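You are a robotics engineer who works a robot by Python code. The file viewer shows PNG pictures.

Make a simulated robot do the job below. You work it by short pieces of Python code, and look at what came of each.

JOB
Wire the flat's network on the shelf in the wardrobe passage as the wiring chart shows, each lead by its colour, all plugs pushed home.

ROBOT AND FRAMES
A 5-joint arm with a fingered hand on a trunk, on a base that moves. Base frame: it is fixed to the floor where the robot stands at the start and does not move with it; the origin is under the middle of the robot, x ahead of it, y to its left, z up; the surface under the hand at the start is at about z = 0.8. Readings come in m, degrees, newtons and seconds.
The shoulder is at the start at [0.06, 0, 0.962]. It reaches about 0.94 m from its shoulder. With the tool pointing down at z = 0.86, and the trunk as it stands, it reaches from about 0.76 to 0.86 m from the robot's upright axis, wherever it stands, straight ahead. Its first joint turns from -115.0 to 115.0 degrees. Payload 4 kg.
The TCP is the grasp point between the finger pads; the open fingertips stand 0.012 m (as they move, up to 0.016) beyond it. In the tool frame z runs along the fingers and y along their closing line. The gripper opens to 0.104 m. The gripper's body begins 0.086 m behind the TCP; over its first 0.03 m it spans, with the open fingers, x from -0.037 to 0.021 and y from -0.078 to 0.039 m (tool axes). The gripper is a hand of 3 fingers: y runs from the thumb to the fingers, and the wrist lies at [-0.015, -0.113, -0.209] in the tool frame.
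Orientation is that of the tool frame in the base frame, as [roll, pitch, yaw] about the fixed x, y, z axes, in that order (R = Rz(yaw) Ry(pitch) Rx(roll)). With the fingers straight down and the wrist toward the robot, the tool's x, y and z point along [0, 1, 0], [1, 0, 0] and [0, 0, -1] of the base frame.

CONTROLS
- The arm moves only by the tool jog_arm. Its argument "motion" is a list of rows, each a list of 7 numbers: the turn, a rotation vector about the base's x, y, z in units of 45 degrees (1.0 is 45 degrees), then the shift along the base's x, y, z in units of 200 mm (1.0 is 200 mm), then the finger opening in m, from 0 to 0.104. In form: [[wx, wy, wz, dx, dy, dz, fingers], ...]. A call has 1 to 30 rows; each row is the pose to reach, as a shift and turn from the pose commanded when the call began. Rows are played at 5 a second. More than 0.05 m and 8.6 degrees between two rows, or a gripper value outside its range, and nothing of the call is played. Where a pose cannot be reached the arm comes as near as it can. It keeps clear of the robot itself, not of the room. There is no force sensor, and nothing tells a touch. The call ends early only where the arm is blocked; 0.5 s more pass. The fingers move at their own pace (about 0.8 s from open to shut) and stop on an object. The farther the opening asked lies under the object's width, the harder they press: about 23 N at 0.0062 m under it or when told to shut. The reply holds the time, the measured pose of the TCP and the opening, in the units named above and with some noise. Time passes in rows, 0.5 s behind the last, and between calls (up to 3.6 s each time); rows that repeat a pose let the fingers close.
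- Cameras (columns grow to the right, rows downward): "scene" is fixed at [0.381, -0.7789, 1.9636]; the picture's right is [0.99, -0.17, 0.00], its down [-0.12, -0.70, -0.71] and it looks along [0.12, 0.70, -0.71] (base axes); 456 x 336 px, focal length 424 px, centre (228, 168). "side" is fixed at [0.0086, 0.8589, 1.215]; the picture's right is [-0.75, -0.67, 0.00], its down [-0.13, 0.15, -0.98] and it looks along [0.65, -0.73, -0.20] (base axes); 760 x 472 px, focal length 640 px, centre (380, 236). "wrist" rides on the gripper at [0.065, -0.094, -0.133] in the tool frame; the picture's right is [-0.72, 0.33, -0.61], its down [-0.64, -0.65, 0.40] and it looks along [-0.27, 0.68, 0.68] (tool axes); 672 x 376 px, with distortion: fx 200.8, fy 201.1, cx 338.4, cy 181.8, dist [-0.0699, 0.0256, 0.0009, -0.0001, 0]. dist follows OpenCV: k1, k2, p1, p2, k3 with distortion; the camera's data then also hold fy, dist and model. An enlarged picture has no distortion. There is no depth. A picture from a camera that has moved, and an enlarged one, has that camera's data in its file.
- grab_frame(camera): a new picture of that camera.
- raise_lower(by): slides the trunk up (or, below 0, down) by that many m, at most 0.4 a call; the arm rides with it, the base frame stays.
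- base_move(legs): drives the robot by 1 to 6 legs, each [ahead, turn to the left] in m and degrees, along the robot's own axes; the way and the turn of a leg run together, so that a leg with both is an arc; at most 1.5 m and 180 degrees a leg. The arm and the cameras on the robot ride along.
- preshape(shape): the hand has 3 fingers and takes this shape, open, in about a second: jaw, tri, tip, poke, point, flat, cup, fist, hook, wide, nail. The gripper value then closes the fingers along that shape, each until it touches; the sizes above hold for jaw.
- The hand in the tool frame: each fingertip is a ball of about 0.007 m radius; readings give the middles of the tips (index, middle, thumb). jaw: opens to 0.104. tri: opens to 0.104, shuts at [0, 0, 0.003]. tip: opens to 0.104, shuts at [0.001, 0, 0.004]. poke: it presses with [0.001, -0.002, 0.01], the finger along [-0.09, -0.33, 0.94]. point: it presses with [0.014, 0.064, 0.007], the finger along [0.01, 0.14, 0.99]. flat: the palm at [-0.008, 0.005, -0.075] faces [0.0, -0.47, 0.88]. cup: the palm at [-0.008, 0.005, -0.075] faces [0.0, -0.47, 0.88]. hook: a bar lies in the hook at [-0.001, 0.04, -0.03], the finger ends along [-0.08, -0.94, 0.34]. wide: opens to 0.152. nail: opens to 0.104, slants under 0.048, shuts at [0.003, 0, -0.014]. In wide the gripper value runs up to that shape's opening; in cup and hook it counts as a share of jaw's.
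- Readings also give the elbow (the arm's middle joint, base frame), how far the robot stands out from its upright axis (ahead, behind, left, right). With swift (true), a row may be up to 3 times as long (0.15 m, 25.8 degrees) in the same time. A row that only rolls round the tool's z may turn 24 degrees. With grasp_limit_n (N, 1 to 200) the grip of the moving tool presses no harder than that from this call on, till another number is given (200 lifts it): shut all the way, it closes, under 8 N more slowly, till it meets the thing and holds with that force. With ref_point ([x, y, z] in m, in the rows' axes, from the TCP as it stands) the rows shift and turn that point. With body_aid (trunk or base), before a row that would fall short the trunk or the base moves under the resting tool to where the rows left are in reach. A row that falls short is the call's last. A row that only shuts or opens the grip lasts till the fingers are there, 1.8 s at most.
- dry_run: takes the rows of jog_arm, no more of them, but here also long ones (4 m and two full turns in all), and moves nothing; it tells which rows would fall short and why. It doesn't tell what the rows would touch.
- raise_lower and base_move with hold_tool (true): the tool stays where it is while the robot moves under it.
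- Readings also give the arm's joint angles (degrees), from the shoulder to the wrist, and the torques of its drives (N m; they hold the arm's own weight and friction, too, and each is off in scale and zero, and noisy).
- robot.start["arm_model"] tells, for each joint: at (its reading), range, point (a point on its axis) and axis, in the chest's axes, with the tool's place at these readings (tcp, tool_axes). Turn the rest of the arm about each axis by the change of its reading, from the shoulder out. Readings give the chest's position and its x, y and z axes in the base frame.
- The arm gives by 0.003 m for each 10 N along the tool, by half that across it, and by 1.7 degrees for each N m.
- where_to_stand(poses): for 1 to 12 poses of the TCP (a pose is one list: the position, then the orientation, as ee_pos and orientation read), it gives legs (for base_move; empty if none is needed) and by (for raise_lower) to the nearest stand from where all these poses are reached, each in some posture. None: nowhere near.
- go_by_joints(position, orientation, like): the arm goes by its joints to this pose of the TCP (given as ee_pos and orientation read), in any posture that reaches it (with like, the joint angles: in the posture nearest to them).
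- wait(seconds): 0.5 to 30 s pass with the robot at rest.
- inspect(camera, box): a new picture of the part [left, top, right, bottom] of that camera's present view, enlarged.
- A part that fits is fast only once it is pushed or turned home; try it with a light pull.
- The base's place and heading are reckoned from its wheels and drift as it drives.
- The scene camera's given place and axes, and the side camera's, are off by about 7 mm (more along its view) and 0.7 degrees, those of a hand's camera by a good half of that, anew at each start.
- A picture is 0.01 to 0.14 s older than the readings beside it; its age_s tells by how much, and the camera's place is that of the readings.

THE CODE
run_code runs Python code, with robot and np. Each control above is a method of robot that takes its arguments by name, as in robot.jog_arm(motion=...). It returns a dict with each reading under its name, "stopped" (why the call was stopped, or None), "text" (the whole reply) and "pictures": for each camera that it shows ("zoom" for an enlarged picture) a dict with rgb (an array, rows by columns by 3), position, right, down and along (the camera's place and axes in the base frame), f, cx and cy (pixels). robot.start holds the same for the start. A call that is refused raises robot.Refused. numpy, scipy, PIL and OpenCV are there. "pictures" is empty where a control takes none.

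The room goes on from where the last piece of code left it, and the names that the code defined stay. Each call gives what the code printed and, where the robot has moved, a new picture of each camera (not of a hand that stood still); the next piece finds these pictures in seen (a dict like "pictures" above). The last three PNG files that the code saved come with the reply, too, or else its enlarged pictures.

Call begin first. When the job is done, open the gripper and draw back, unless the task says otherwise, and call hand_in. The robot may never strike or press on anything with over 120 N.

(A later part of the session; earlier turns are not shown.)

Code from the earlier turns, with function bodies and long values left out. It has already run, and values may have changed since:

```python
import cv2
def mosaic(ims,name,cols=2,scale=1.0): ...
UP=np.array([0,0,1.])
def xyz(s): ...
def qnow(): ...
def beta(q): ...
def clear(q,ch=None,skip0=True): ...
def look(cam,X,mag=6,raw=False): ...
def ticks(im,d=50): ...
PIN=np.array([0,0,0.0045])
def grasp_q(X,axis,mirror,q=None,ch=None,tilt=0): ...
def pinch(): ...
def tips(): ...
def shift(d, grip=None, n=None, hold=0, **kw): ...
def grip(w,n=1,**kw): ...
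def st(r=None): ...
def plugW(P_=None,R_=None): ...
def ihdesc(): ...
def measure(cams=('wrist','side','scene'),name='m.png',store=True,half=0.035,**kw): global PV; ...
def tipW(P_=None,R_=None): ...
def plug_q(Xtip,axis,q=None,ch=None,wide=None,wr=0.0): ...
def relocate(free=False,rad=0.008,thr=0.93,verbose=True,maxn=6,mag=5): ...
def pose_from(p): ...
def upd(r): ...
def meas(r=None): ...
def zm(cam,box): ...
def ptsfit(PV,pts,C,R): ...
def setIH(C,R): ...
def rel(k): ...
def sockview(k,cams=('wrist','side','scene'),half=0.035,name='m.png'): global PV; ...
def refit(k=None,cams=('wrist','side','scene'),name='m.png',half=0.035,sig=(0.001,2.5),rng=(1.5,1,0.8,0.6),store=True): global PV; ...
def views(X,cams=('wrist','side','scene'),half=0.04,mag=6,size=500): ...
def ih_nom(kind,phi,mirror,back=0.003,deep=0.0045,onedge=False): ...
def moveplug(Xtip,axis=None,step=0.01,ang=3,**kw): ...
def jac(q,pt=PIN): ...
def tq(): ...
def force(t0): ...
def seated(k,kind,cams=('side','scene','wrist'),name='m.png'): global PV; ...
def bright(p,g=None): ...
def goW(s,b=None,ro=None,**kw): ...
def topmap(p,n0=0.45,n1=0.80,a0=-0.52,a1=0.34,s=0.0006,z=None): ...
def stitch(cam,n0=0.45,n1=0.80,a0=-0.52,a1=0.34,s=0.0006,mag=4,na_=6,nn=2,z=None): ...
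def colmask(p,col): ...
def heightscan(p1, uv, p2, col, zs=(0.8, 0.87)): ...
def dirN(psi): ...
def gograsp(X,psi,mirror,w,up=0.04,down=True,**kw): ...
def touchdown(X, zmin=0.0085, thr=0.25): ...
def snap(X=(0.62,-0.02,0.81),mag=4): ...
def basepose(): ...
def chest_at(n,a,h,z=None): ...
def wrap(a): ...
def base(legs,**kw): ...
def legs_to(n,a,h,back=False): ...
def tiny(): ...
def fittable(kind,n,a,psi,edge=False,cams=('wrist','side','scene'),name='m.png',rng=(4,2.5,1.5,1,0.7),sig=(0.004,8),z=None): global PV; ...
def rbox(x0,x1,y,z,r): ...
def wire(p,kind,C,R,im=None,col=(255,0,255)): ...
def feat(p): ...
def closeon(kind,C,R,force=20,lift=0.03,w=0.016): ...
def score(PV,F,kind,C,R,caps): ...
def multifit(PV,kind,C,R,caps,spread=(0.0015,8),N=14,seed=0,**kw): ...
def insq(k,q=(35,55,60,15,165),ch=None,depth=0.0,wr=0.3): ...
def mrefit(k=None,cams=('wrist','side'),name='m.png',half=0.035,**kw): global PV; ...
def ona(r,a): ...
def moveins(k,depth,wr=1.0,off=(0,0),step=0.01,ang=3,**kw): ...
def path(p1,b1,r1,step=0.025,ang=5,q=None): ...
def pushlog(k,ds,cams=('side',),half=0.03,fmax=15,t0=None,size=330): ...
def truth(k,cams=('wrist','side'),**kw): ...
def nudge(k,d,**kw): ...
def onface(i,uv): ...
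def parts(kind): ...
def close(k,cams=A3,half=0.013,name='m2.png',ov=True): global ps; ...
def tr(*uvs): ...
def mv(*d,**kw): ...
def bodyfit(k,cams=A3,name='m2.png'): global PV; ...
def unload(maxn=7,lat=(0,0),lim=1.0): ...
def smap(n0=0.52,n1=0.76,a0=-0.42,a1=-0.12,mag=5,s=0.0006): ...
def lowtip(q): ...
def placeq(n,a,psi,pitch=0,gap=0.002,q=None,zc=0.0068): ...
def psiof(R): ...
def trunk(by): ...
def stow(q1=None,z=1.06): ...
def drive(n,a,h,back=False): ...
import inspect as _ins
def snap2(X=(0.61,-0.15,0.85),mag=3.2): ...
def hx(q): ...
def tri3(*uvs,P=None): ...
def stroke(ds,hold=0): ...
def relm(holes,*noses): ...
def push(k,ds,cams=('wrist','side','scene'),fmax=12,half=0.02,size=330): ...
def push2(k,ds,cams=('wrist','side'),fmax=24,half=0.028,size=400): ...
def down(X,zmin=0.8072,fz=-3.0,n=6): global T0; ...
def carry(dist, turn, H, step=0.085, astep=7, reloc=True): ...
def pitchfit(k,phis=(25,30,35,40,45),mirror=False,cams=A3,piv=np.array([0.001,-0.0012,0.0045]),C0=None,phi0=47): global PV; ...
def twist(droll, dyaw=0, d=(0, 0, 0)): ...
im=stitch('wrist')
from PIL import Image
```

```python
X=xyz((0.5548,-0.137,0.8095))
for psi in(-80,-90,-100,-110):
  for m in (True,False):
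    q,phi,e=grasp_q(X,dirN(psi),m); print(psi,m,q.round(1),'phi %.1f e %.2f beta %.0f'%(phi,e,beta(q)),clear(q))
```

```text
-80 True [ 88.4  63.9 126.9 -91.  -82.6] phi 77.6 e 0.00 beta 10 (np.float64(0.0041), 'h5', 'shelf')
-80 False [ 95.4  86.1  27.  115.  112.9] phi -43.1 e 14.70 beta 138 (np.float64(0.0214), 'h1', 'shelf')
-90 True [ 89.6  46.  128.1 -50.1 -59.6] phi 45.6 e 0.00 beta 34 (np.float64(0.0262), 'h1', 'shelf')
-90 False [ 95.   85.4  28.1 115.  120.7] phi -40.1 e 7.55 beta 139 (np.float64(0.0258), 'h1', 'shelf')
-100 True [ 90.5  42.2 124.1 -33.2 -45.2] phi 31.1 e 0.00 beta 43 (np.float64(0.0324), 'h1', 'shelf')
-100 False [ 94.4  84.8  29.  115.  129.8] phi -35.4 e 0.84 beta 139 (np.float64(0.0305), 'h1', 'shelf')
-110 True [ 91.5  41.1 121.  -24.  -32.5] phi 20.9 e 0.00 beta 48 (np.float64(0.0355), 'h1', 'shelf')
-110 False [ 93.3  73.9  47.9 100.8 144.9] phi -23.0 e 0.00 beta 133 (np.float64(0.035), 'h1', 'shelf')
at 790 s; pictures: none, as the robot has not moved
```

```python
X=xyz((0.5542,-0.134,0.8095))
gograsp(X,-97,True,0.017,up=0.045)
relocate(thr=0.86)
ps=views(X,half=0.03); mosaic([ticks(p['rgb']) for p in ps],'m.png',3); st(); print(tips())
```

```text
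q [ 90.1  42.7 125.7 -37.3 -48.9] phi 34.5 err 0.00 (np.float64(0.0311), 'h1', 'shelf')
reloc ['R1', 'R2', 'R3'] d(n,a,z) mm [ 0.7  0.7 -0.6] rot [-0.13 -0.03  0.01] res mm 0.07
pinch [ 0.5567 -0.1348  0.8199] w 0.0165 tips [[0.4, 14.9, 3.8], [-0.5, -17.0, 2.6]] tq [ -0.34 -11.59  -3.68  -0.99   0.03] 
[[ 0.5716 -0.1359  0.8203]
 [ 0.5399 -0.132   0.8216]]
at 793 s; pictures: scene, wrist, side, m.png
```

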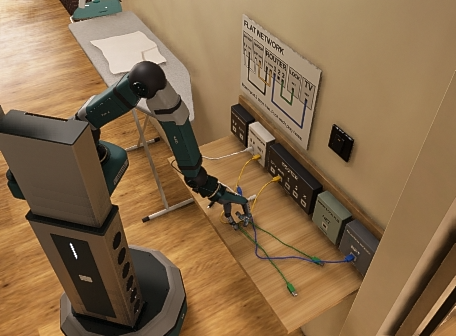

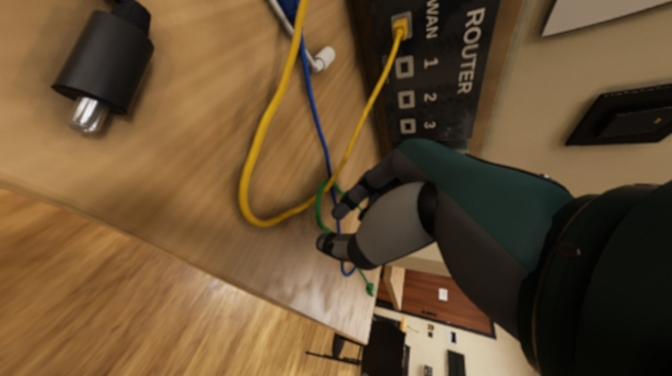

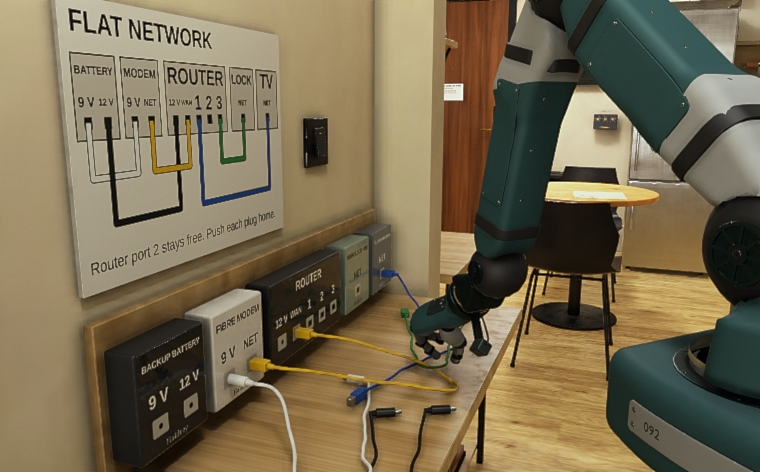

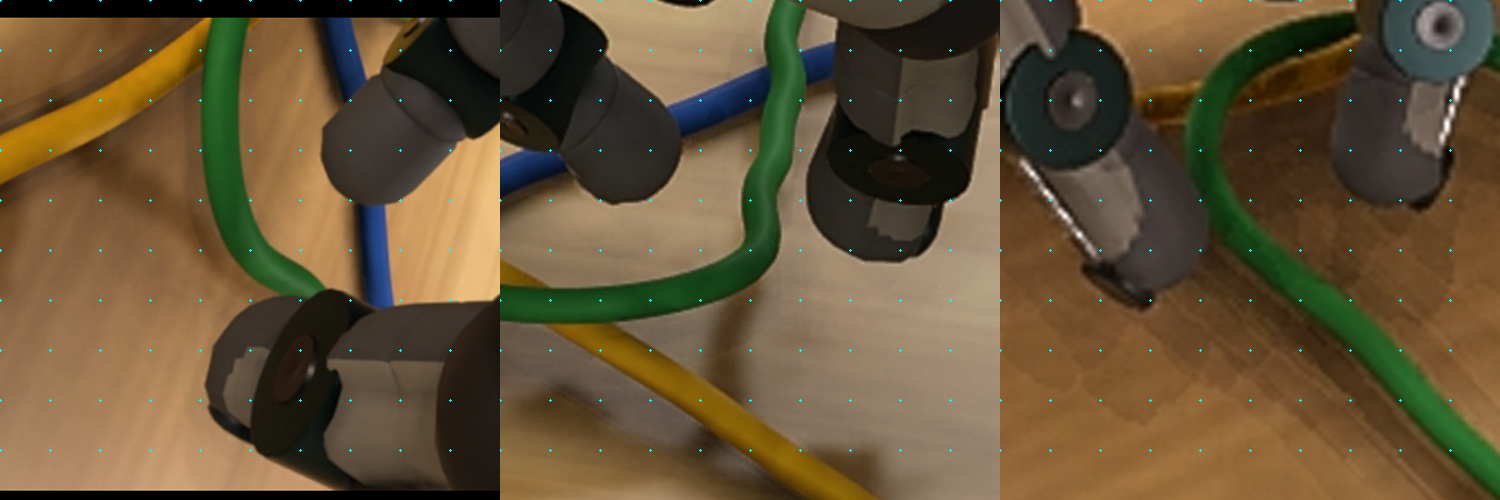

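```python
X=xyz((0.5535,-0.135,0.8085))
shift(X-pinch(),n=4); st(); print(tips())
ps=views(X,half=0.03); a=[ticks(p['rgb']) for p in ps]
grip(0.012,2); grip(0.0,grasp_limit_n=8); st()
ps=views(X,half=0.03); mosaic(a+[ticks(p['rgb']) for p in ps],'m.png',3)
```

```text
pinch [ 0.5525 -0.1331  0.8081] w 0.0165 tips [[0.4, 14.9, 3.8], [-0.5, -17.0, 2.6]] tq [ -0.39 -10.72  -4.05  -0.97   0.03] 
[[ 0.5674 -0.1343  0.8083]
 [ 0.5357 -0.1303  0.81  ]]
pinch [ 0.5528 -0.1331  0.8082] w 0.0 tips [[1.3, 6.2, 5.5], [0.9, -9.5, 3.9]] tq [ -0.22 -11.38  -3.9   -0.9    0.01]
at 797 s; pictures: scene, wrist, side, m.png
```

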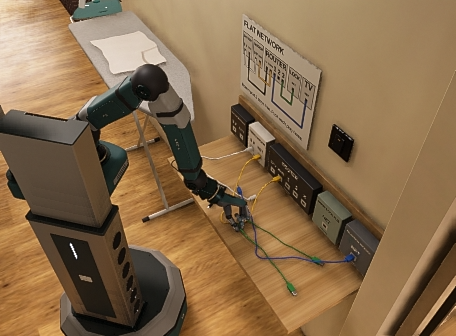

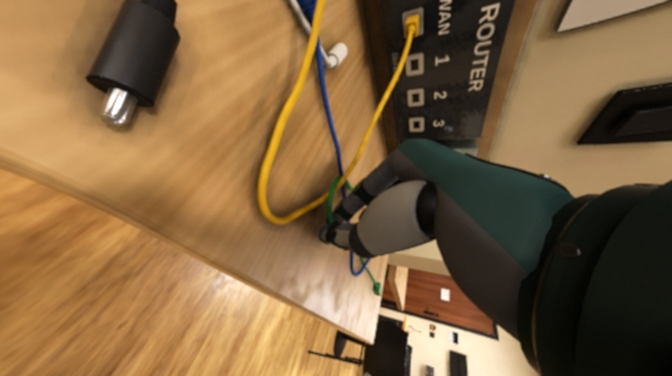

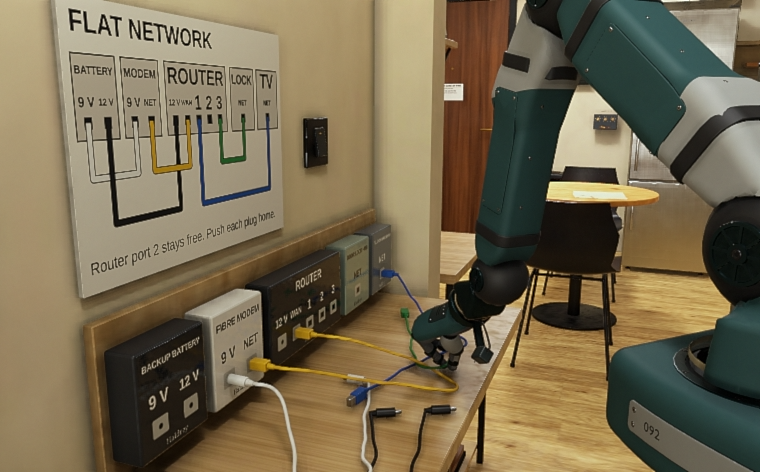

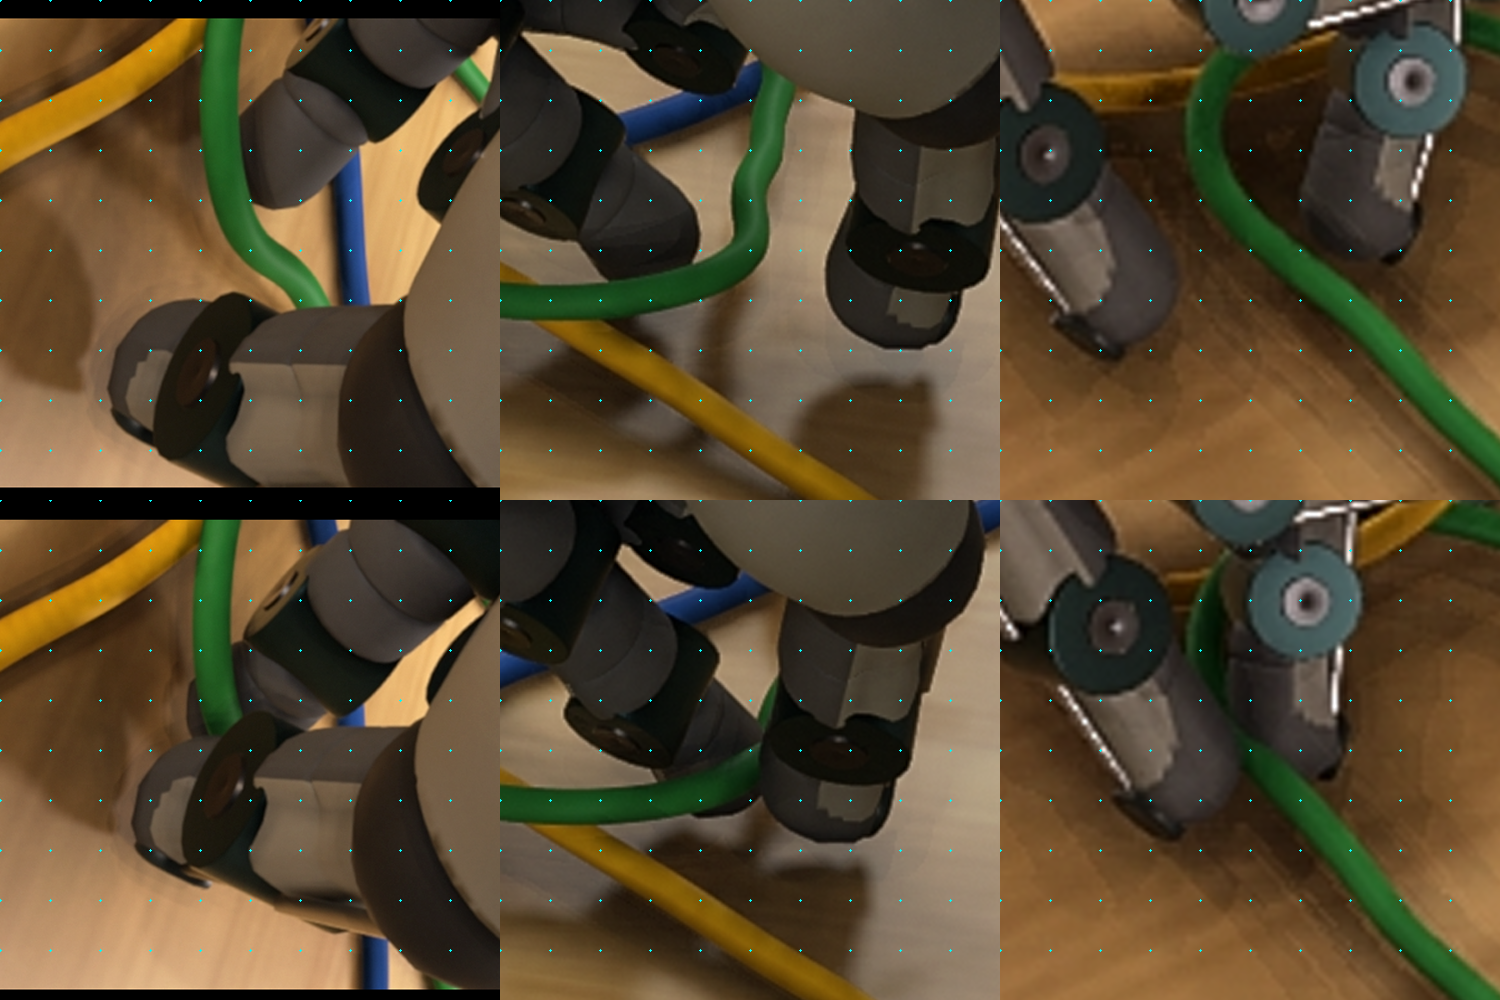

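```python
print(beta(qnow()),qnow())
shift(UP*0.02,n=3); shift(xyz((0.01,0.012,0.025)),n=4); st()
a=views(pinch(),half=0.05); mosaic([p['rgb'] for p in a],'m2.png',3)
snap2((0.6,-0.2,0.85))
```

```text
41.494255387066204 [ 90.2  42.6 125.5 -36.6 -49.1]
pinch [ 0.5638 -0.1212  0.8528] w 0.0 tips [[1.0, 4.5, 4.8], [0.9, -9.5, 3.9]] tq [ -0.57 -11.2   -4.27  -0.83   0.08]
at 800 s; pictures: scene, wrist, side, m2.png, m.png
```

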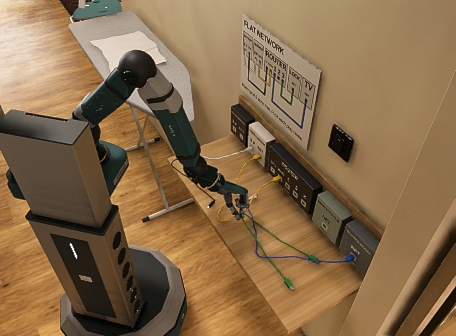

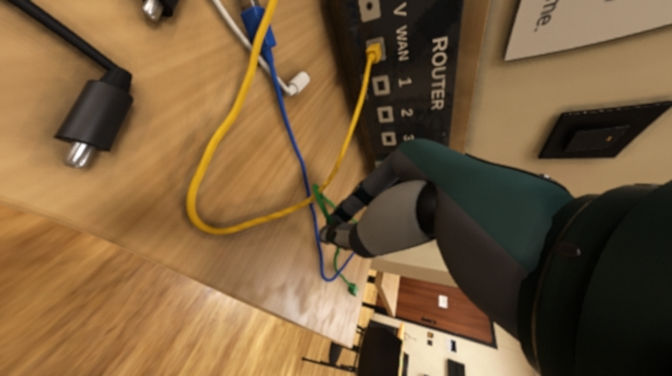

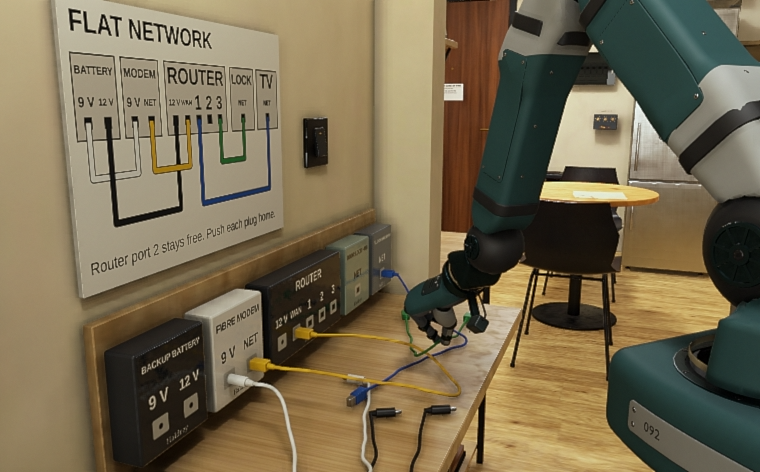

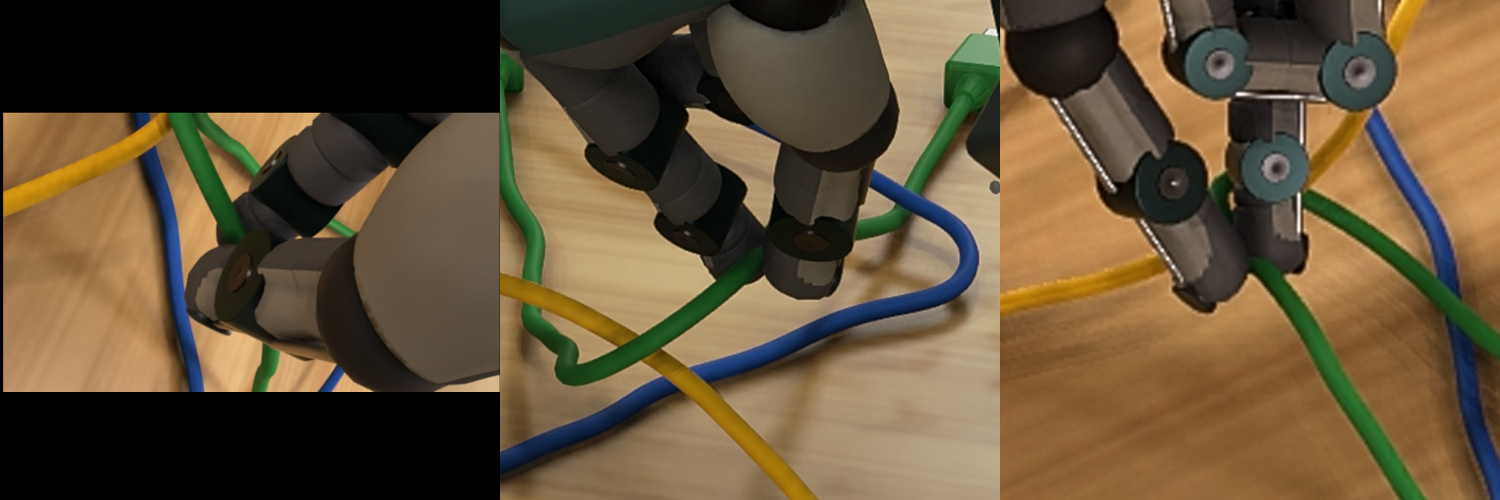

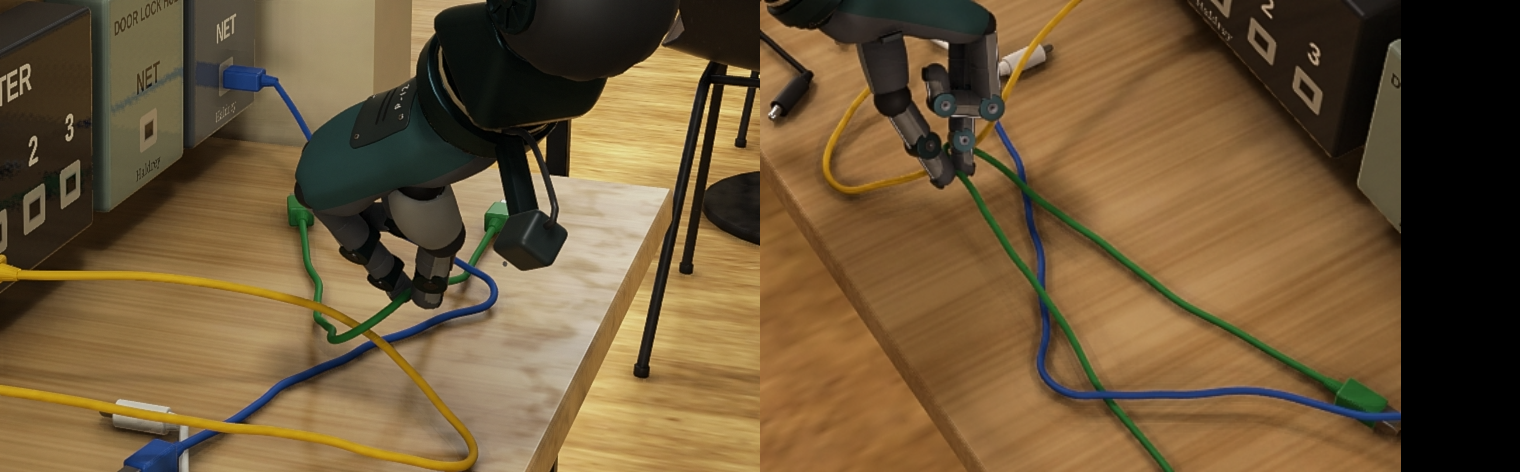

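```python
T0=tq()
goW((0.58,-0.06,0.875),step=0.015); print(np.round(force(T0),1))
a=look('side',xyz((0.6,-0.15,0.85)),3.2)
goW((0.585,-0.02,0.92),step=0.015); print(np.round(force(T0),1)); st()
b=look('side',xyz((0.6,-0.15,0.87)),3.2); c=look('scene',xyz((0.6,-0.15,0.85)),4); d=look('wrist',xyz((0.6,-0.15,0.82)),2.5)
mosaic([a['rgb'],b['rgb'],cv2.resize(np.asarray(c['rgb']),(641,472)),d['rgb']],'m.png',2)
```

```text
[ 2.2 -2.9 -4.4]
[ 5.9 -4.8 -9.2]
pinch [ 0.585  -0.0216  0.9156] w 0.0 tips [[1.0, 4.5, 4.8], [0.9, -9.5, 3.9]] tq [-0.51 -8.28 -5.15 -0.77  0.04]
at 803 s; pictures: scene, wrist, side, m.png
```

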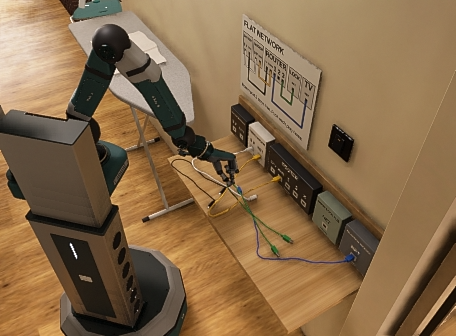

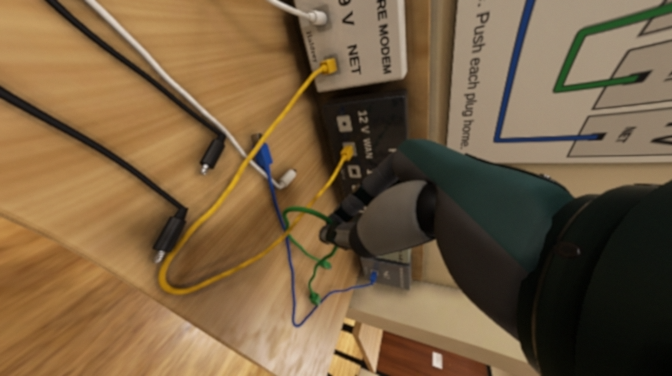

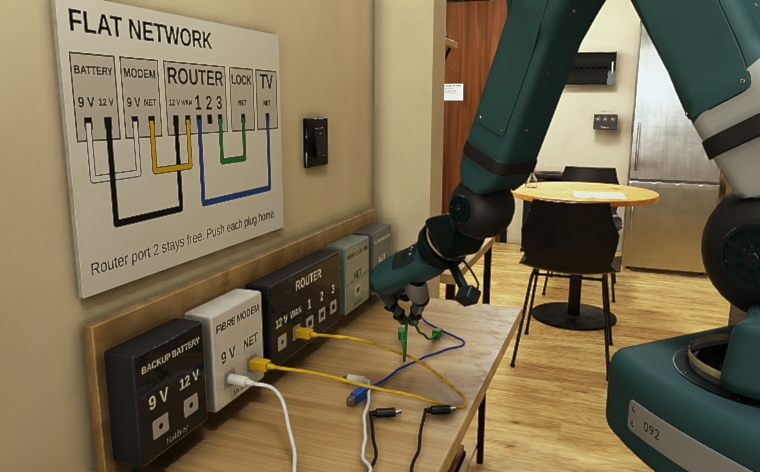

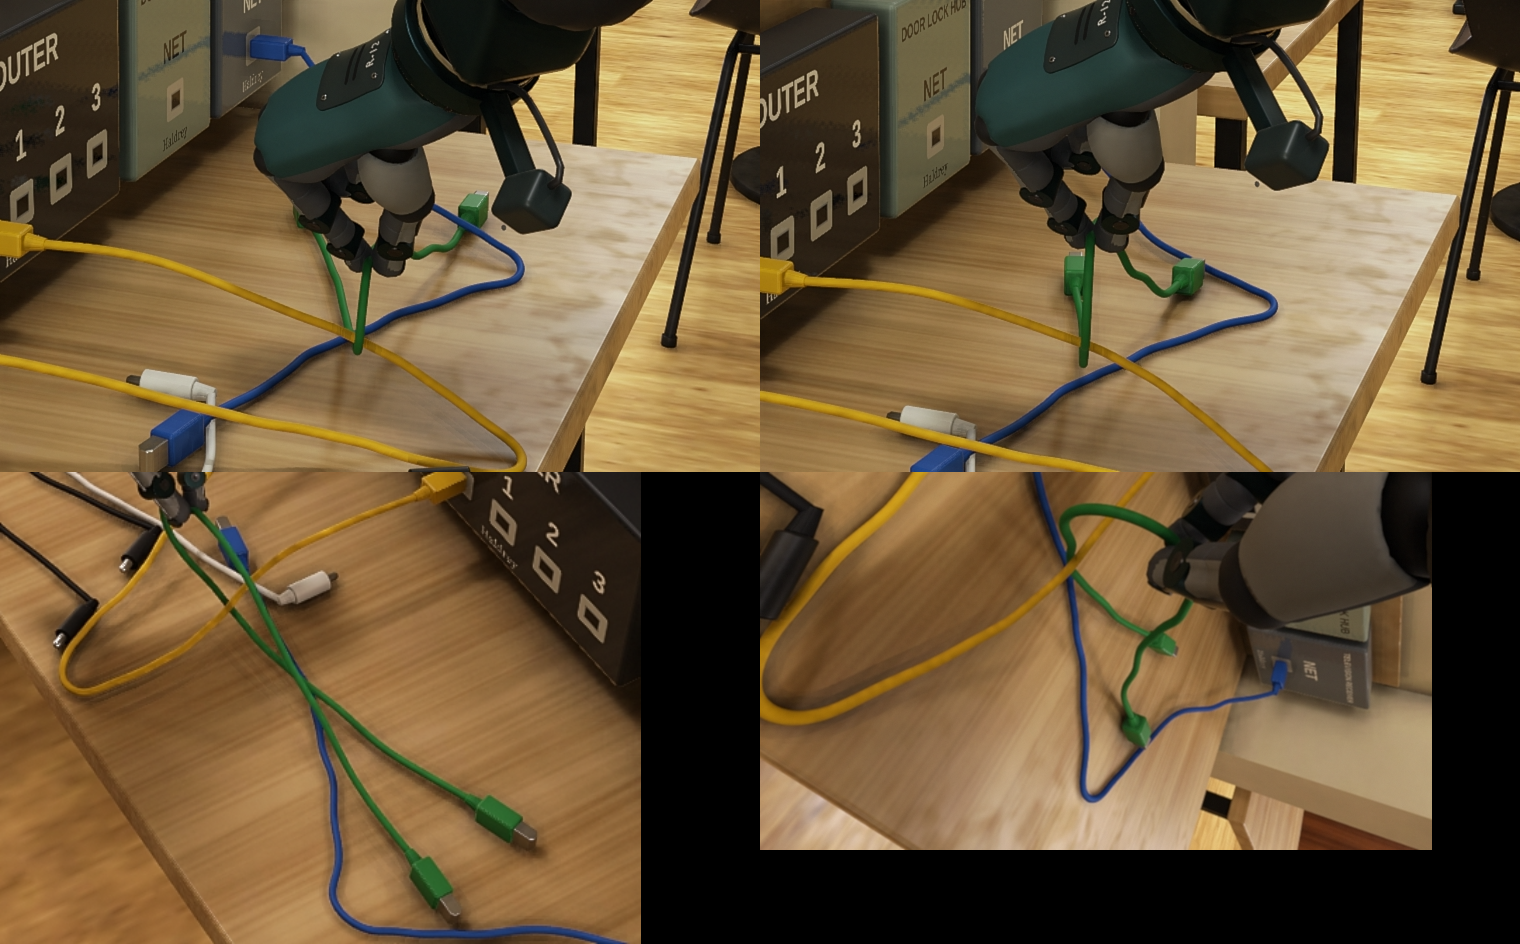

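```python
def quad(X=(0.6,-0.1,0.87),m=3.0,wm=2.5,Xw=None):
    b=look('side',xyz(X),m); c=look('scene',xyz(X),m+0.5); d=look('wrist',xyz(Xw or (X[0],X[1],0.82)),wm)
    return [b['rgb'],cv2.resize(np.asarray(c['rgb']),(641,472)),d['rgb']]
goW((0.59,0.0,0.98),step=0.015); a=quad((0.6,-0.08,0.88))
goW((0.59,0.015,1.04),step=0.015); st(); b=quad((0.6,-0.06,0.9),2.6); print(qnow())
mosaic(a+b,'m.png',3,0.8)
```

```text
pinch [0.5909 0.0128 1.0348] w 0.0 tips [[1.0, 4.5, 4.8], [0.9, -9.5, 3.9]] tq [ 0.15 -5.57 -7.42 -1.02  0.01] 
[ 73.9  -1.  137.1  -4.9 -48.8]
at 806 s; pictures: scene, wrist, side, m.png
```

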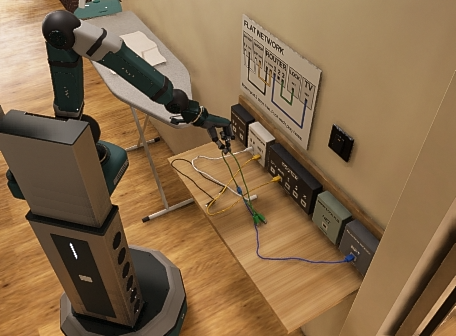

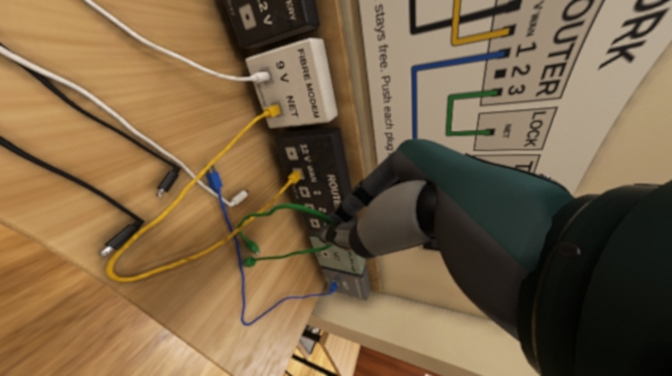

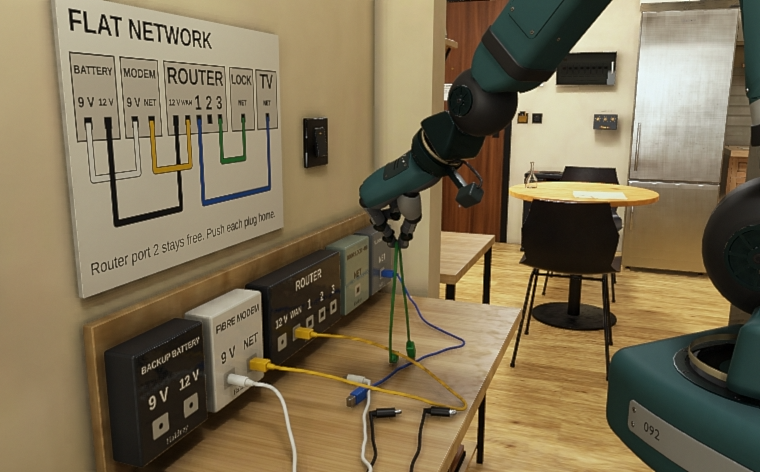

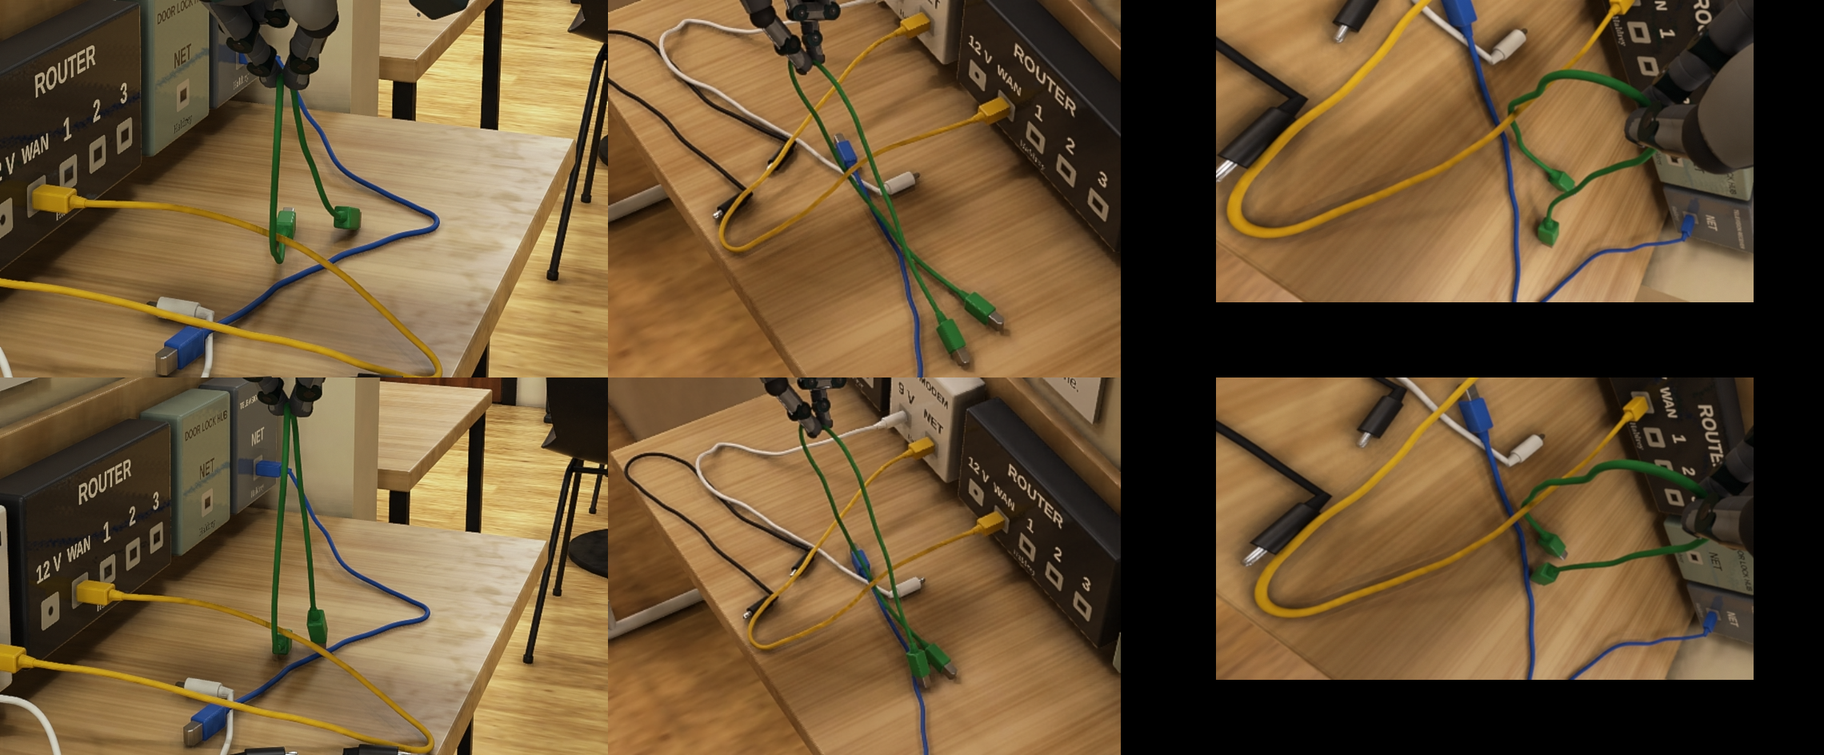

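```python
goW((0.595,0.012,1.095),step=0.012); a=quad((0.6,-0.06,0.88),3.2); print(qnow())
goW((0.60,0.0,1.15),step=0.012); robot.wait(seconds=1); st(); b=quad((0.6,-0.04,0.88),3.2); print(qnow())
mosaic(a+b,'m.png',3,0.8)
```

```text
[ 74.   -6.6 131.7   6.2 -48.8]
pinch [ 0.6006 -0.0026  1.1485] w 0.0 tips [[1.0, 4.5, 4.8], [0.9, -9.5, 3.9]] tq [ 0.3  -4.74 -9.62 -0.91 -0.03] 
[ 74.8  -8.9 124.3  15.9 -49.1]
at 810 s; pictures: scene, wrist, side, m.png
```

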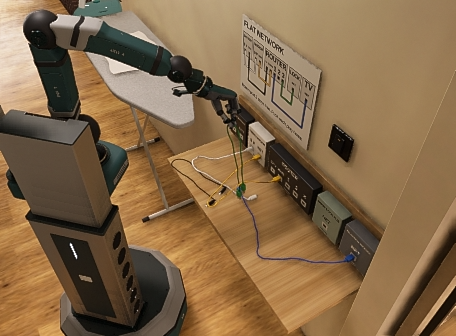

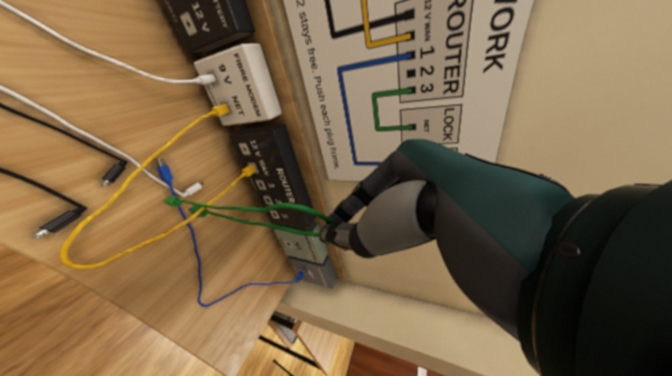

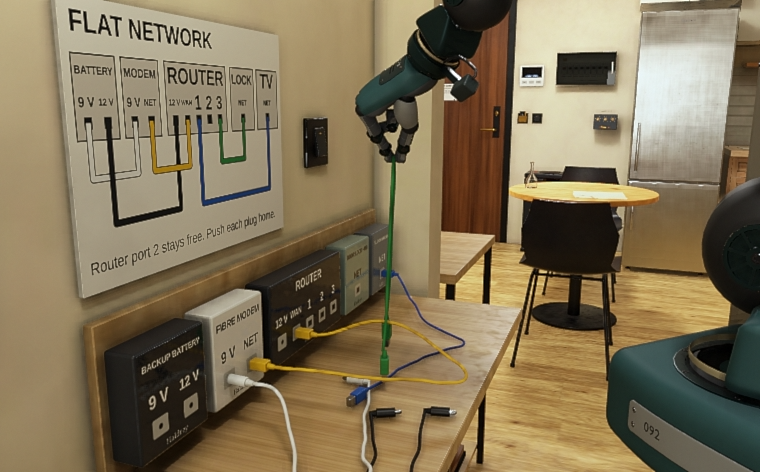

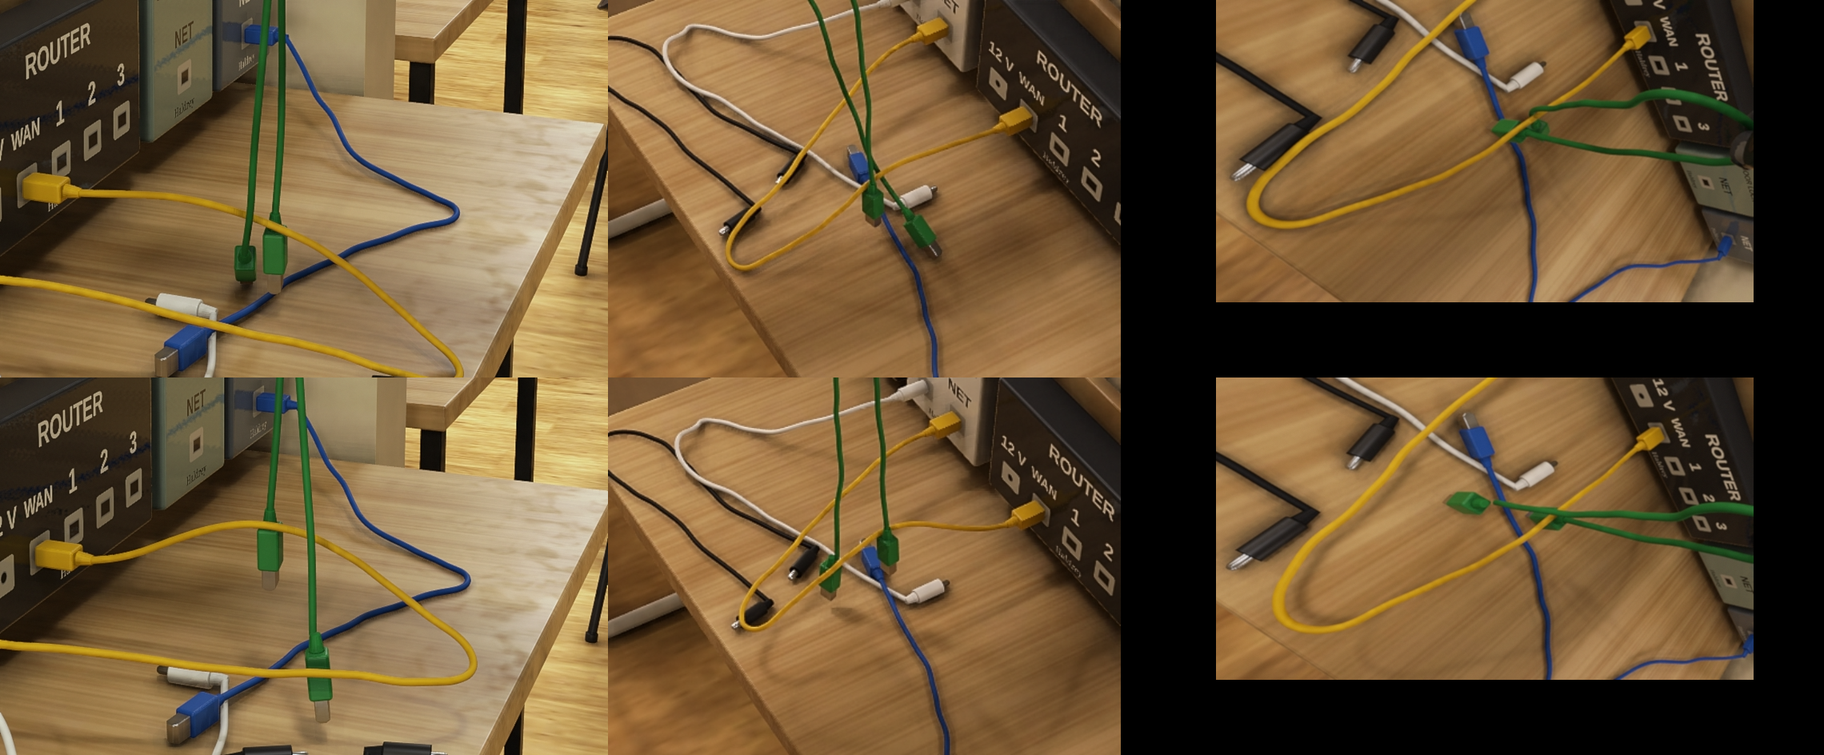

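```python
goW((0.60,-0.035,1.15),step=0.01); robot.wait(seconds=1); a=quad((0.6,-0.05,0.88),3.2); print(qnow())
mosaic(a,'m.png',3,0.8)
```

```text
[ 78.4  -5.6 121.4  15.6 -49. ]
at 817 s; pictures: scene, wrist, side, m.png
```

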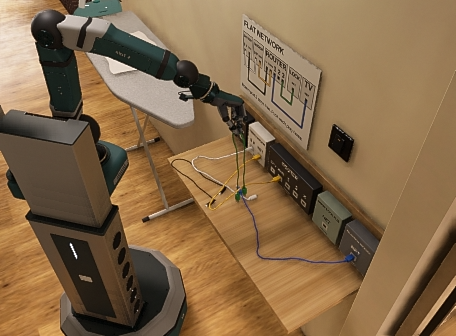

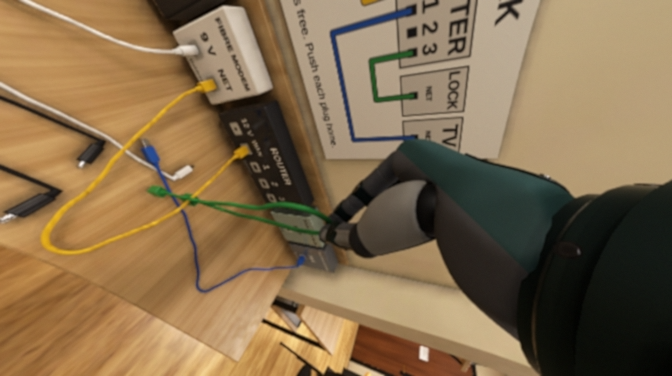

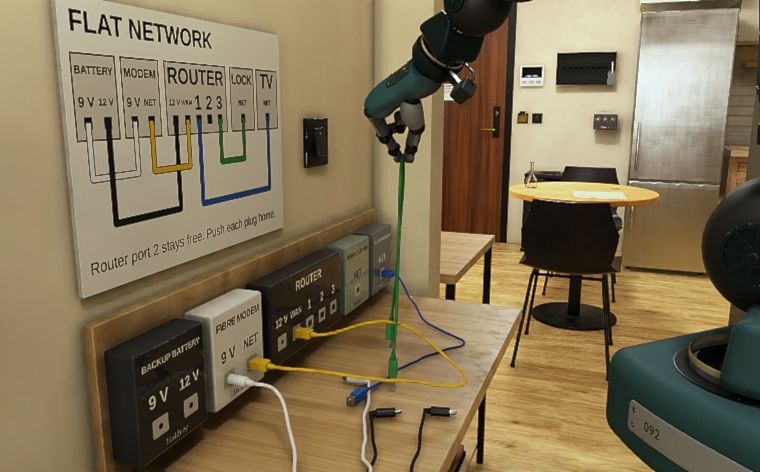

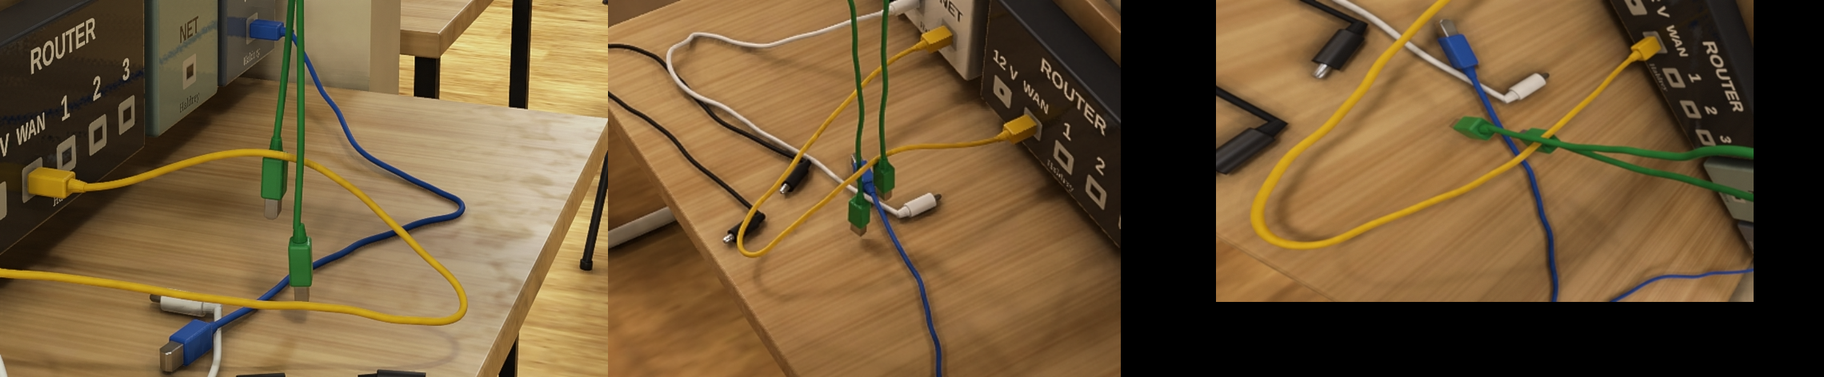

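```python
goW((0.60,-0.085,1.145),step=0.012); robot.wait(seconds=1); a=quad((0.6,-0.07,0.88),3.2); print(qnow())
mosaic(a,'m.png',3,0.8)
```

```text
[ 83.2   0.  116.5  15.  -49. ]
at 823 s; pictures: scene, wrist, side, m.png
```

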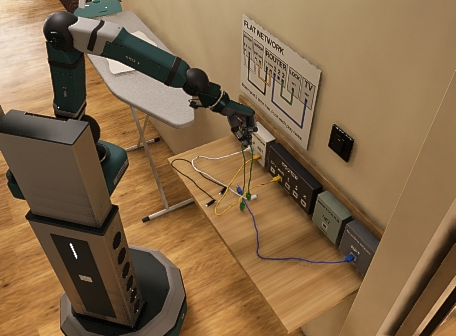

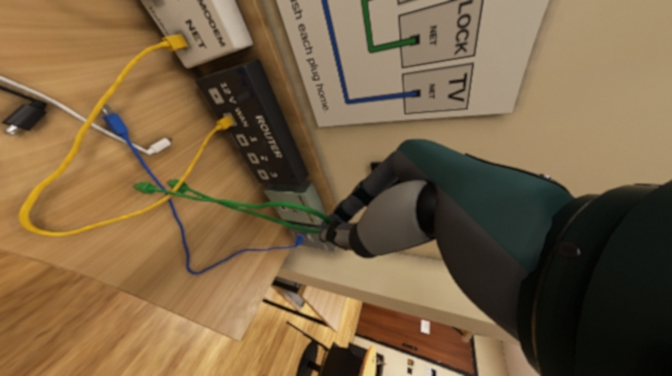

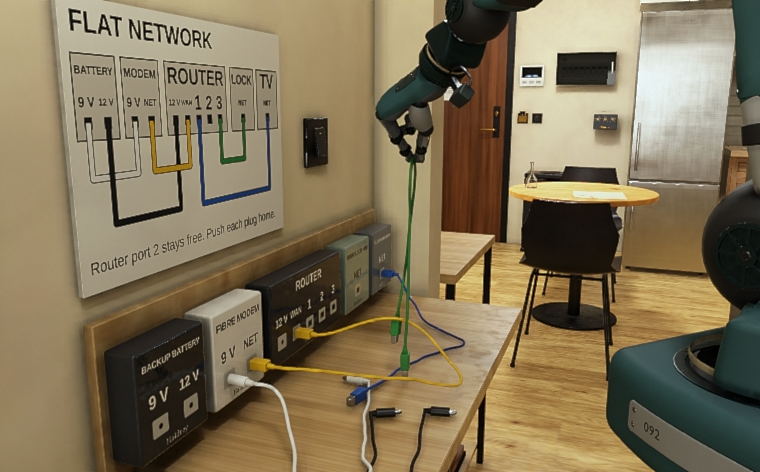

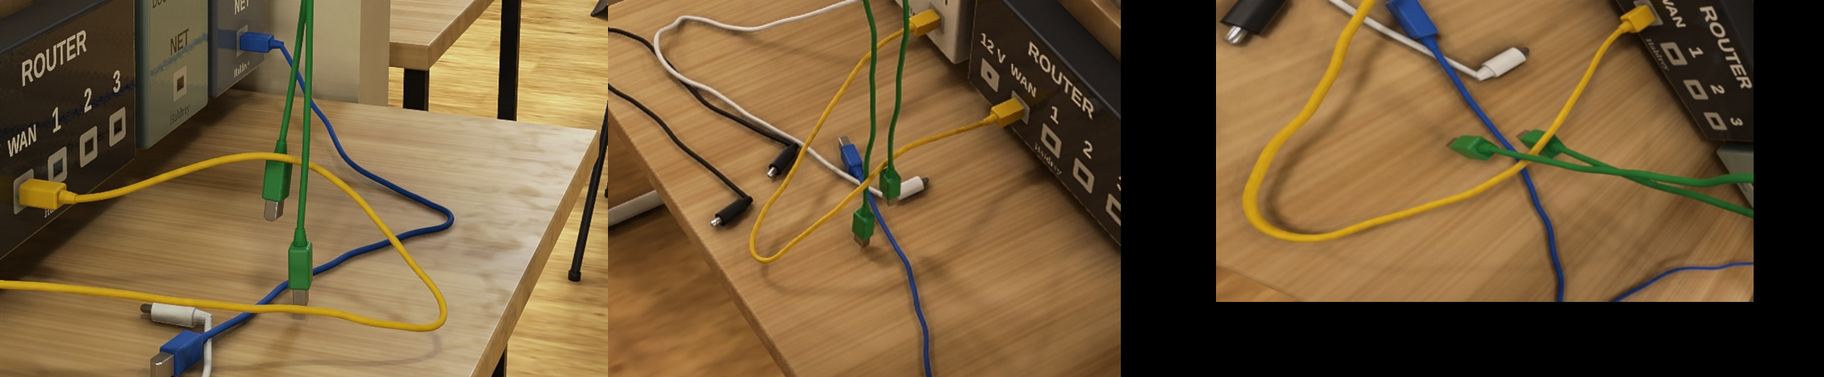

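```python
goW((0.665,-0.085,1.142),step=0.012); robot.wait(seconds=1); a=quad((0.65,-0.07,0.87),3.5); print(qnow())
mosaic(a,'m.png',3,0.8)
```

```text
[ 79.2   8.  107.2  16.  -49. ]
at 826 s; pictures: scene, wrist, side, m.png
```

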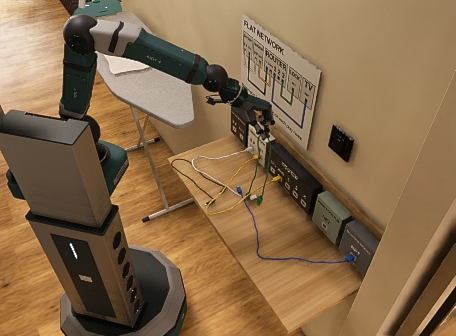

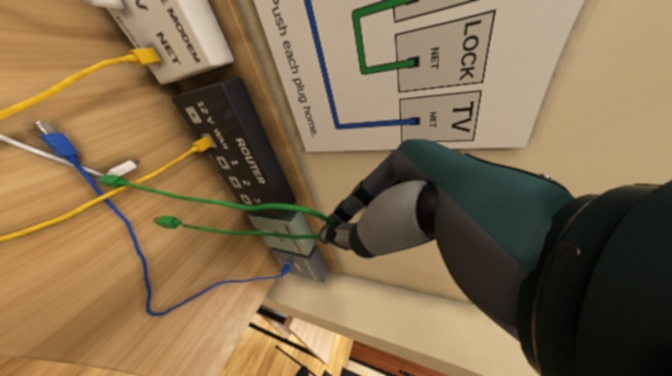

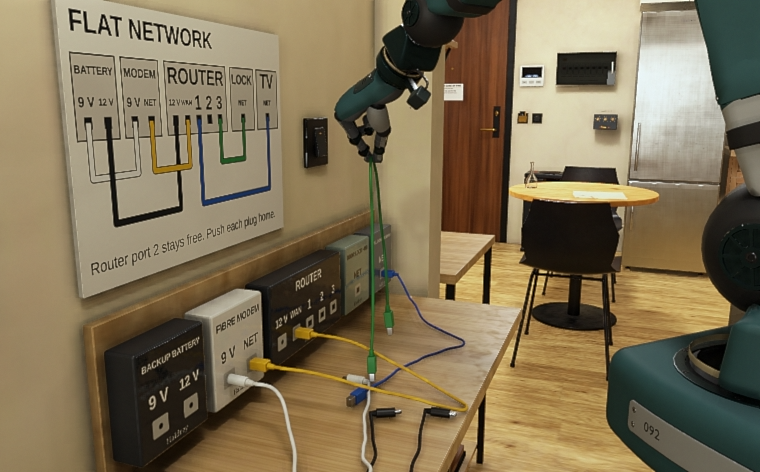

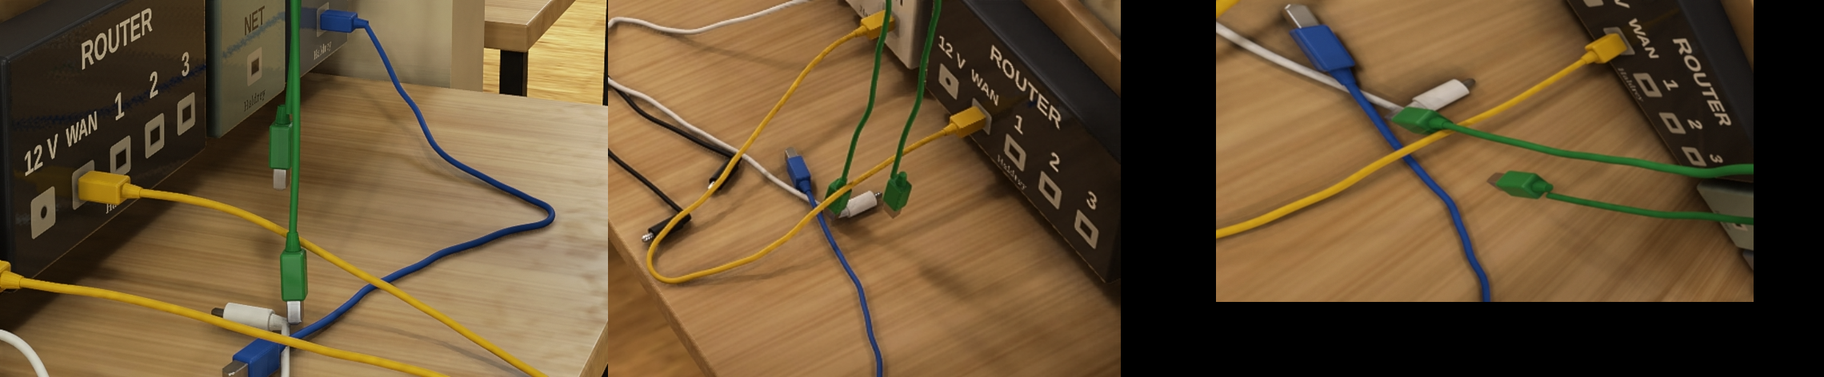

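```python
goW((0.655,-0.055,1.142),step=0.008); robot.wait(seconds=1)
goW((0.655,-0.055,1.20),step=0.012); robot.wait(seconds=1); a=quad((0.65,-0.06,0.89),3.5); print(qnow())
mosaic(a,'m.png',3,0.8)
```

```text
[ 77.    1.6 105.1  24.7 -48.9]
at 836 s; pictures: scene, wrist, side, m.png
```

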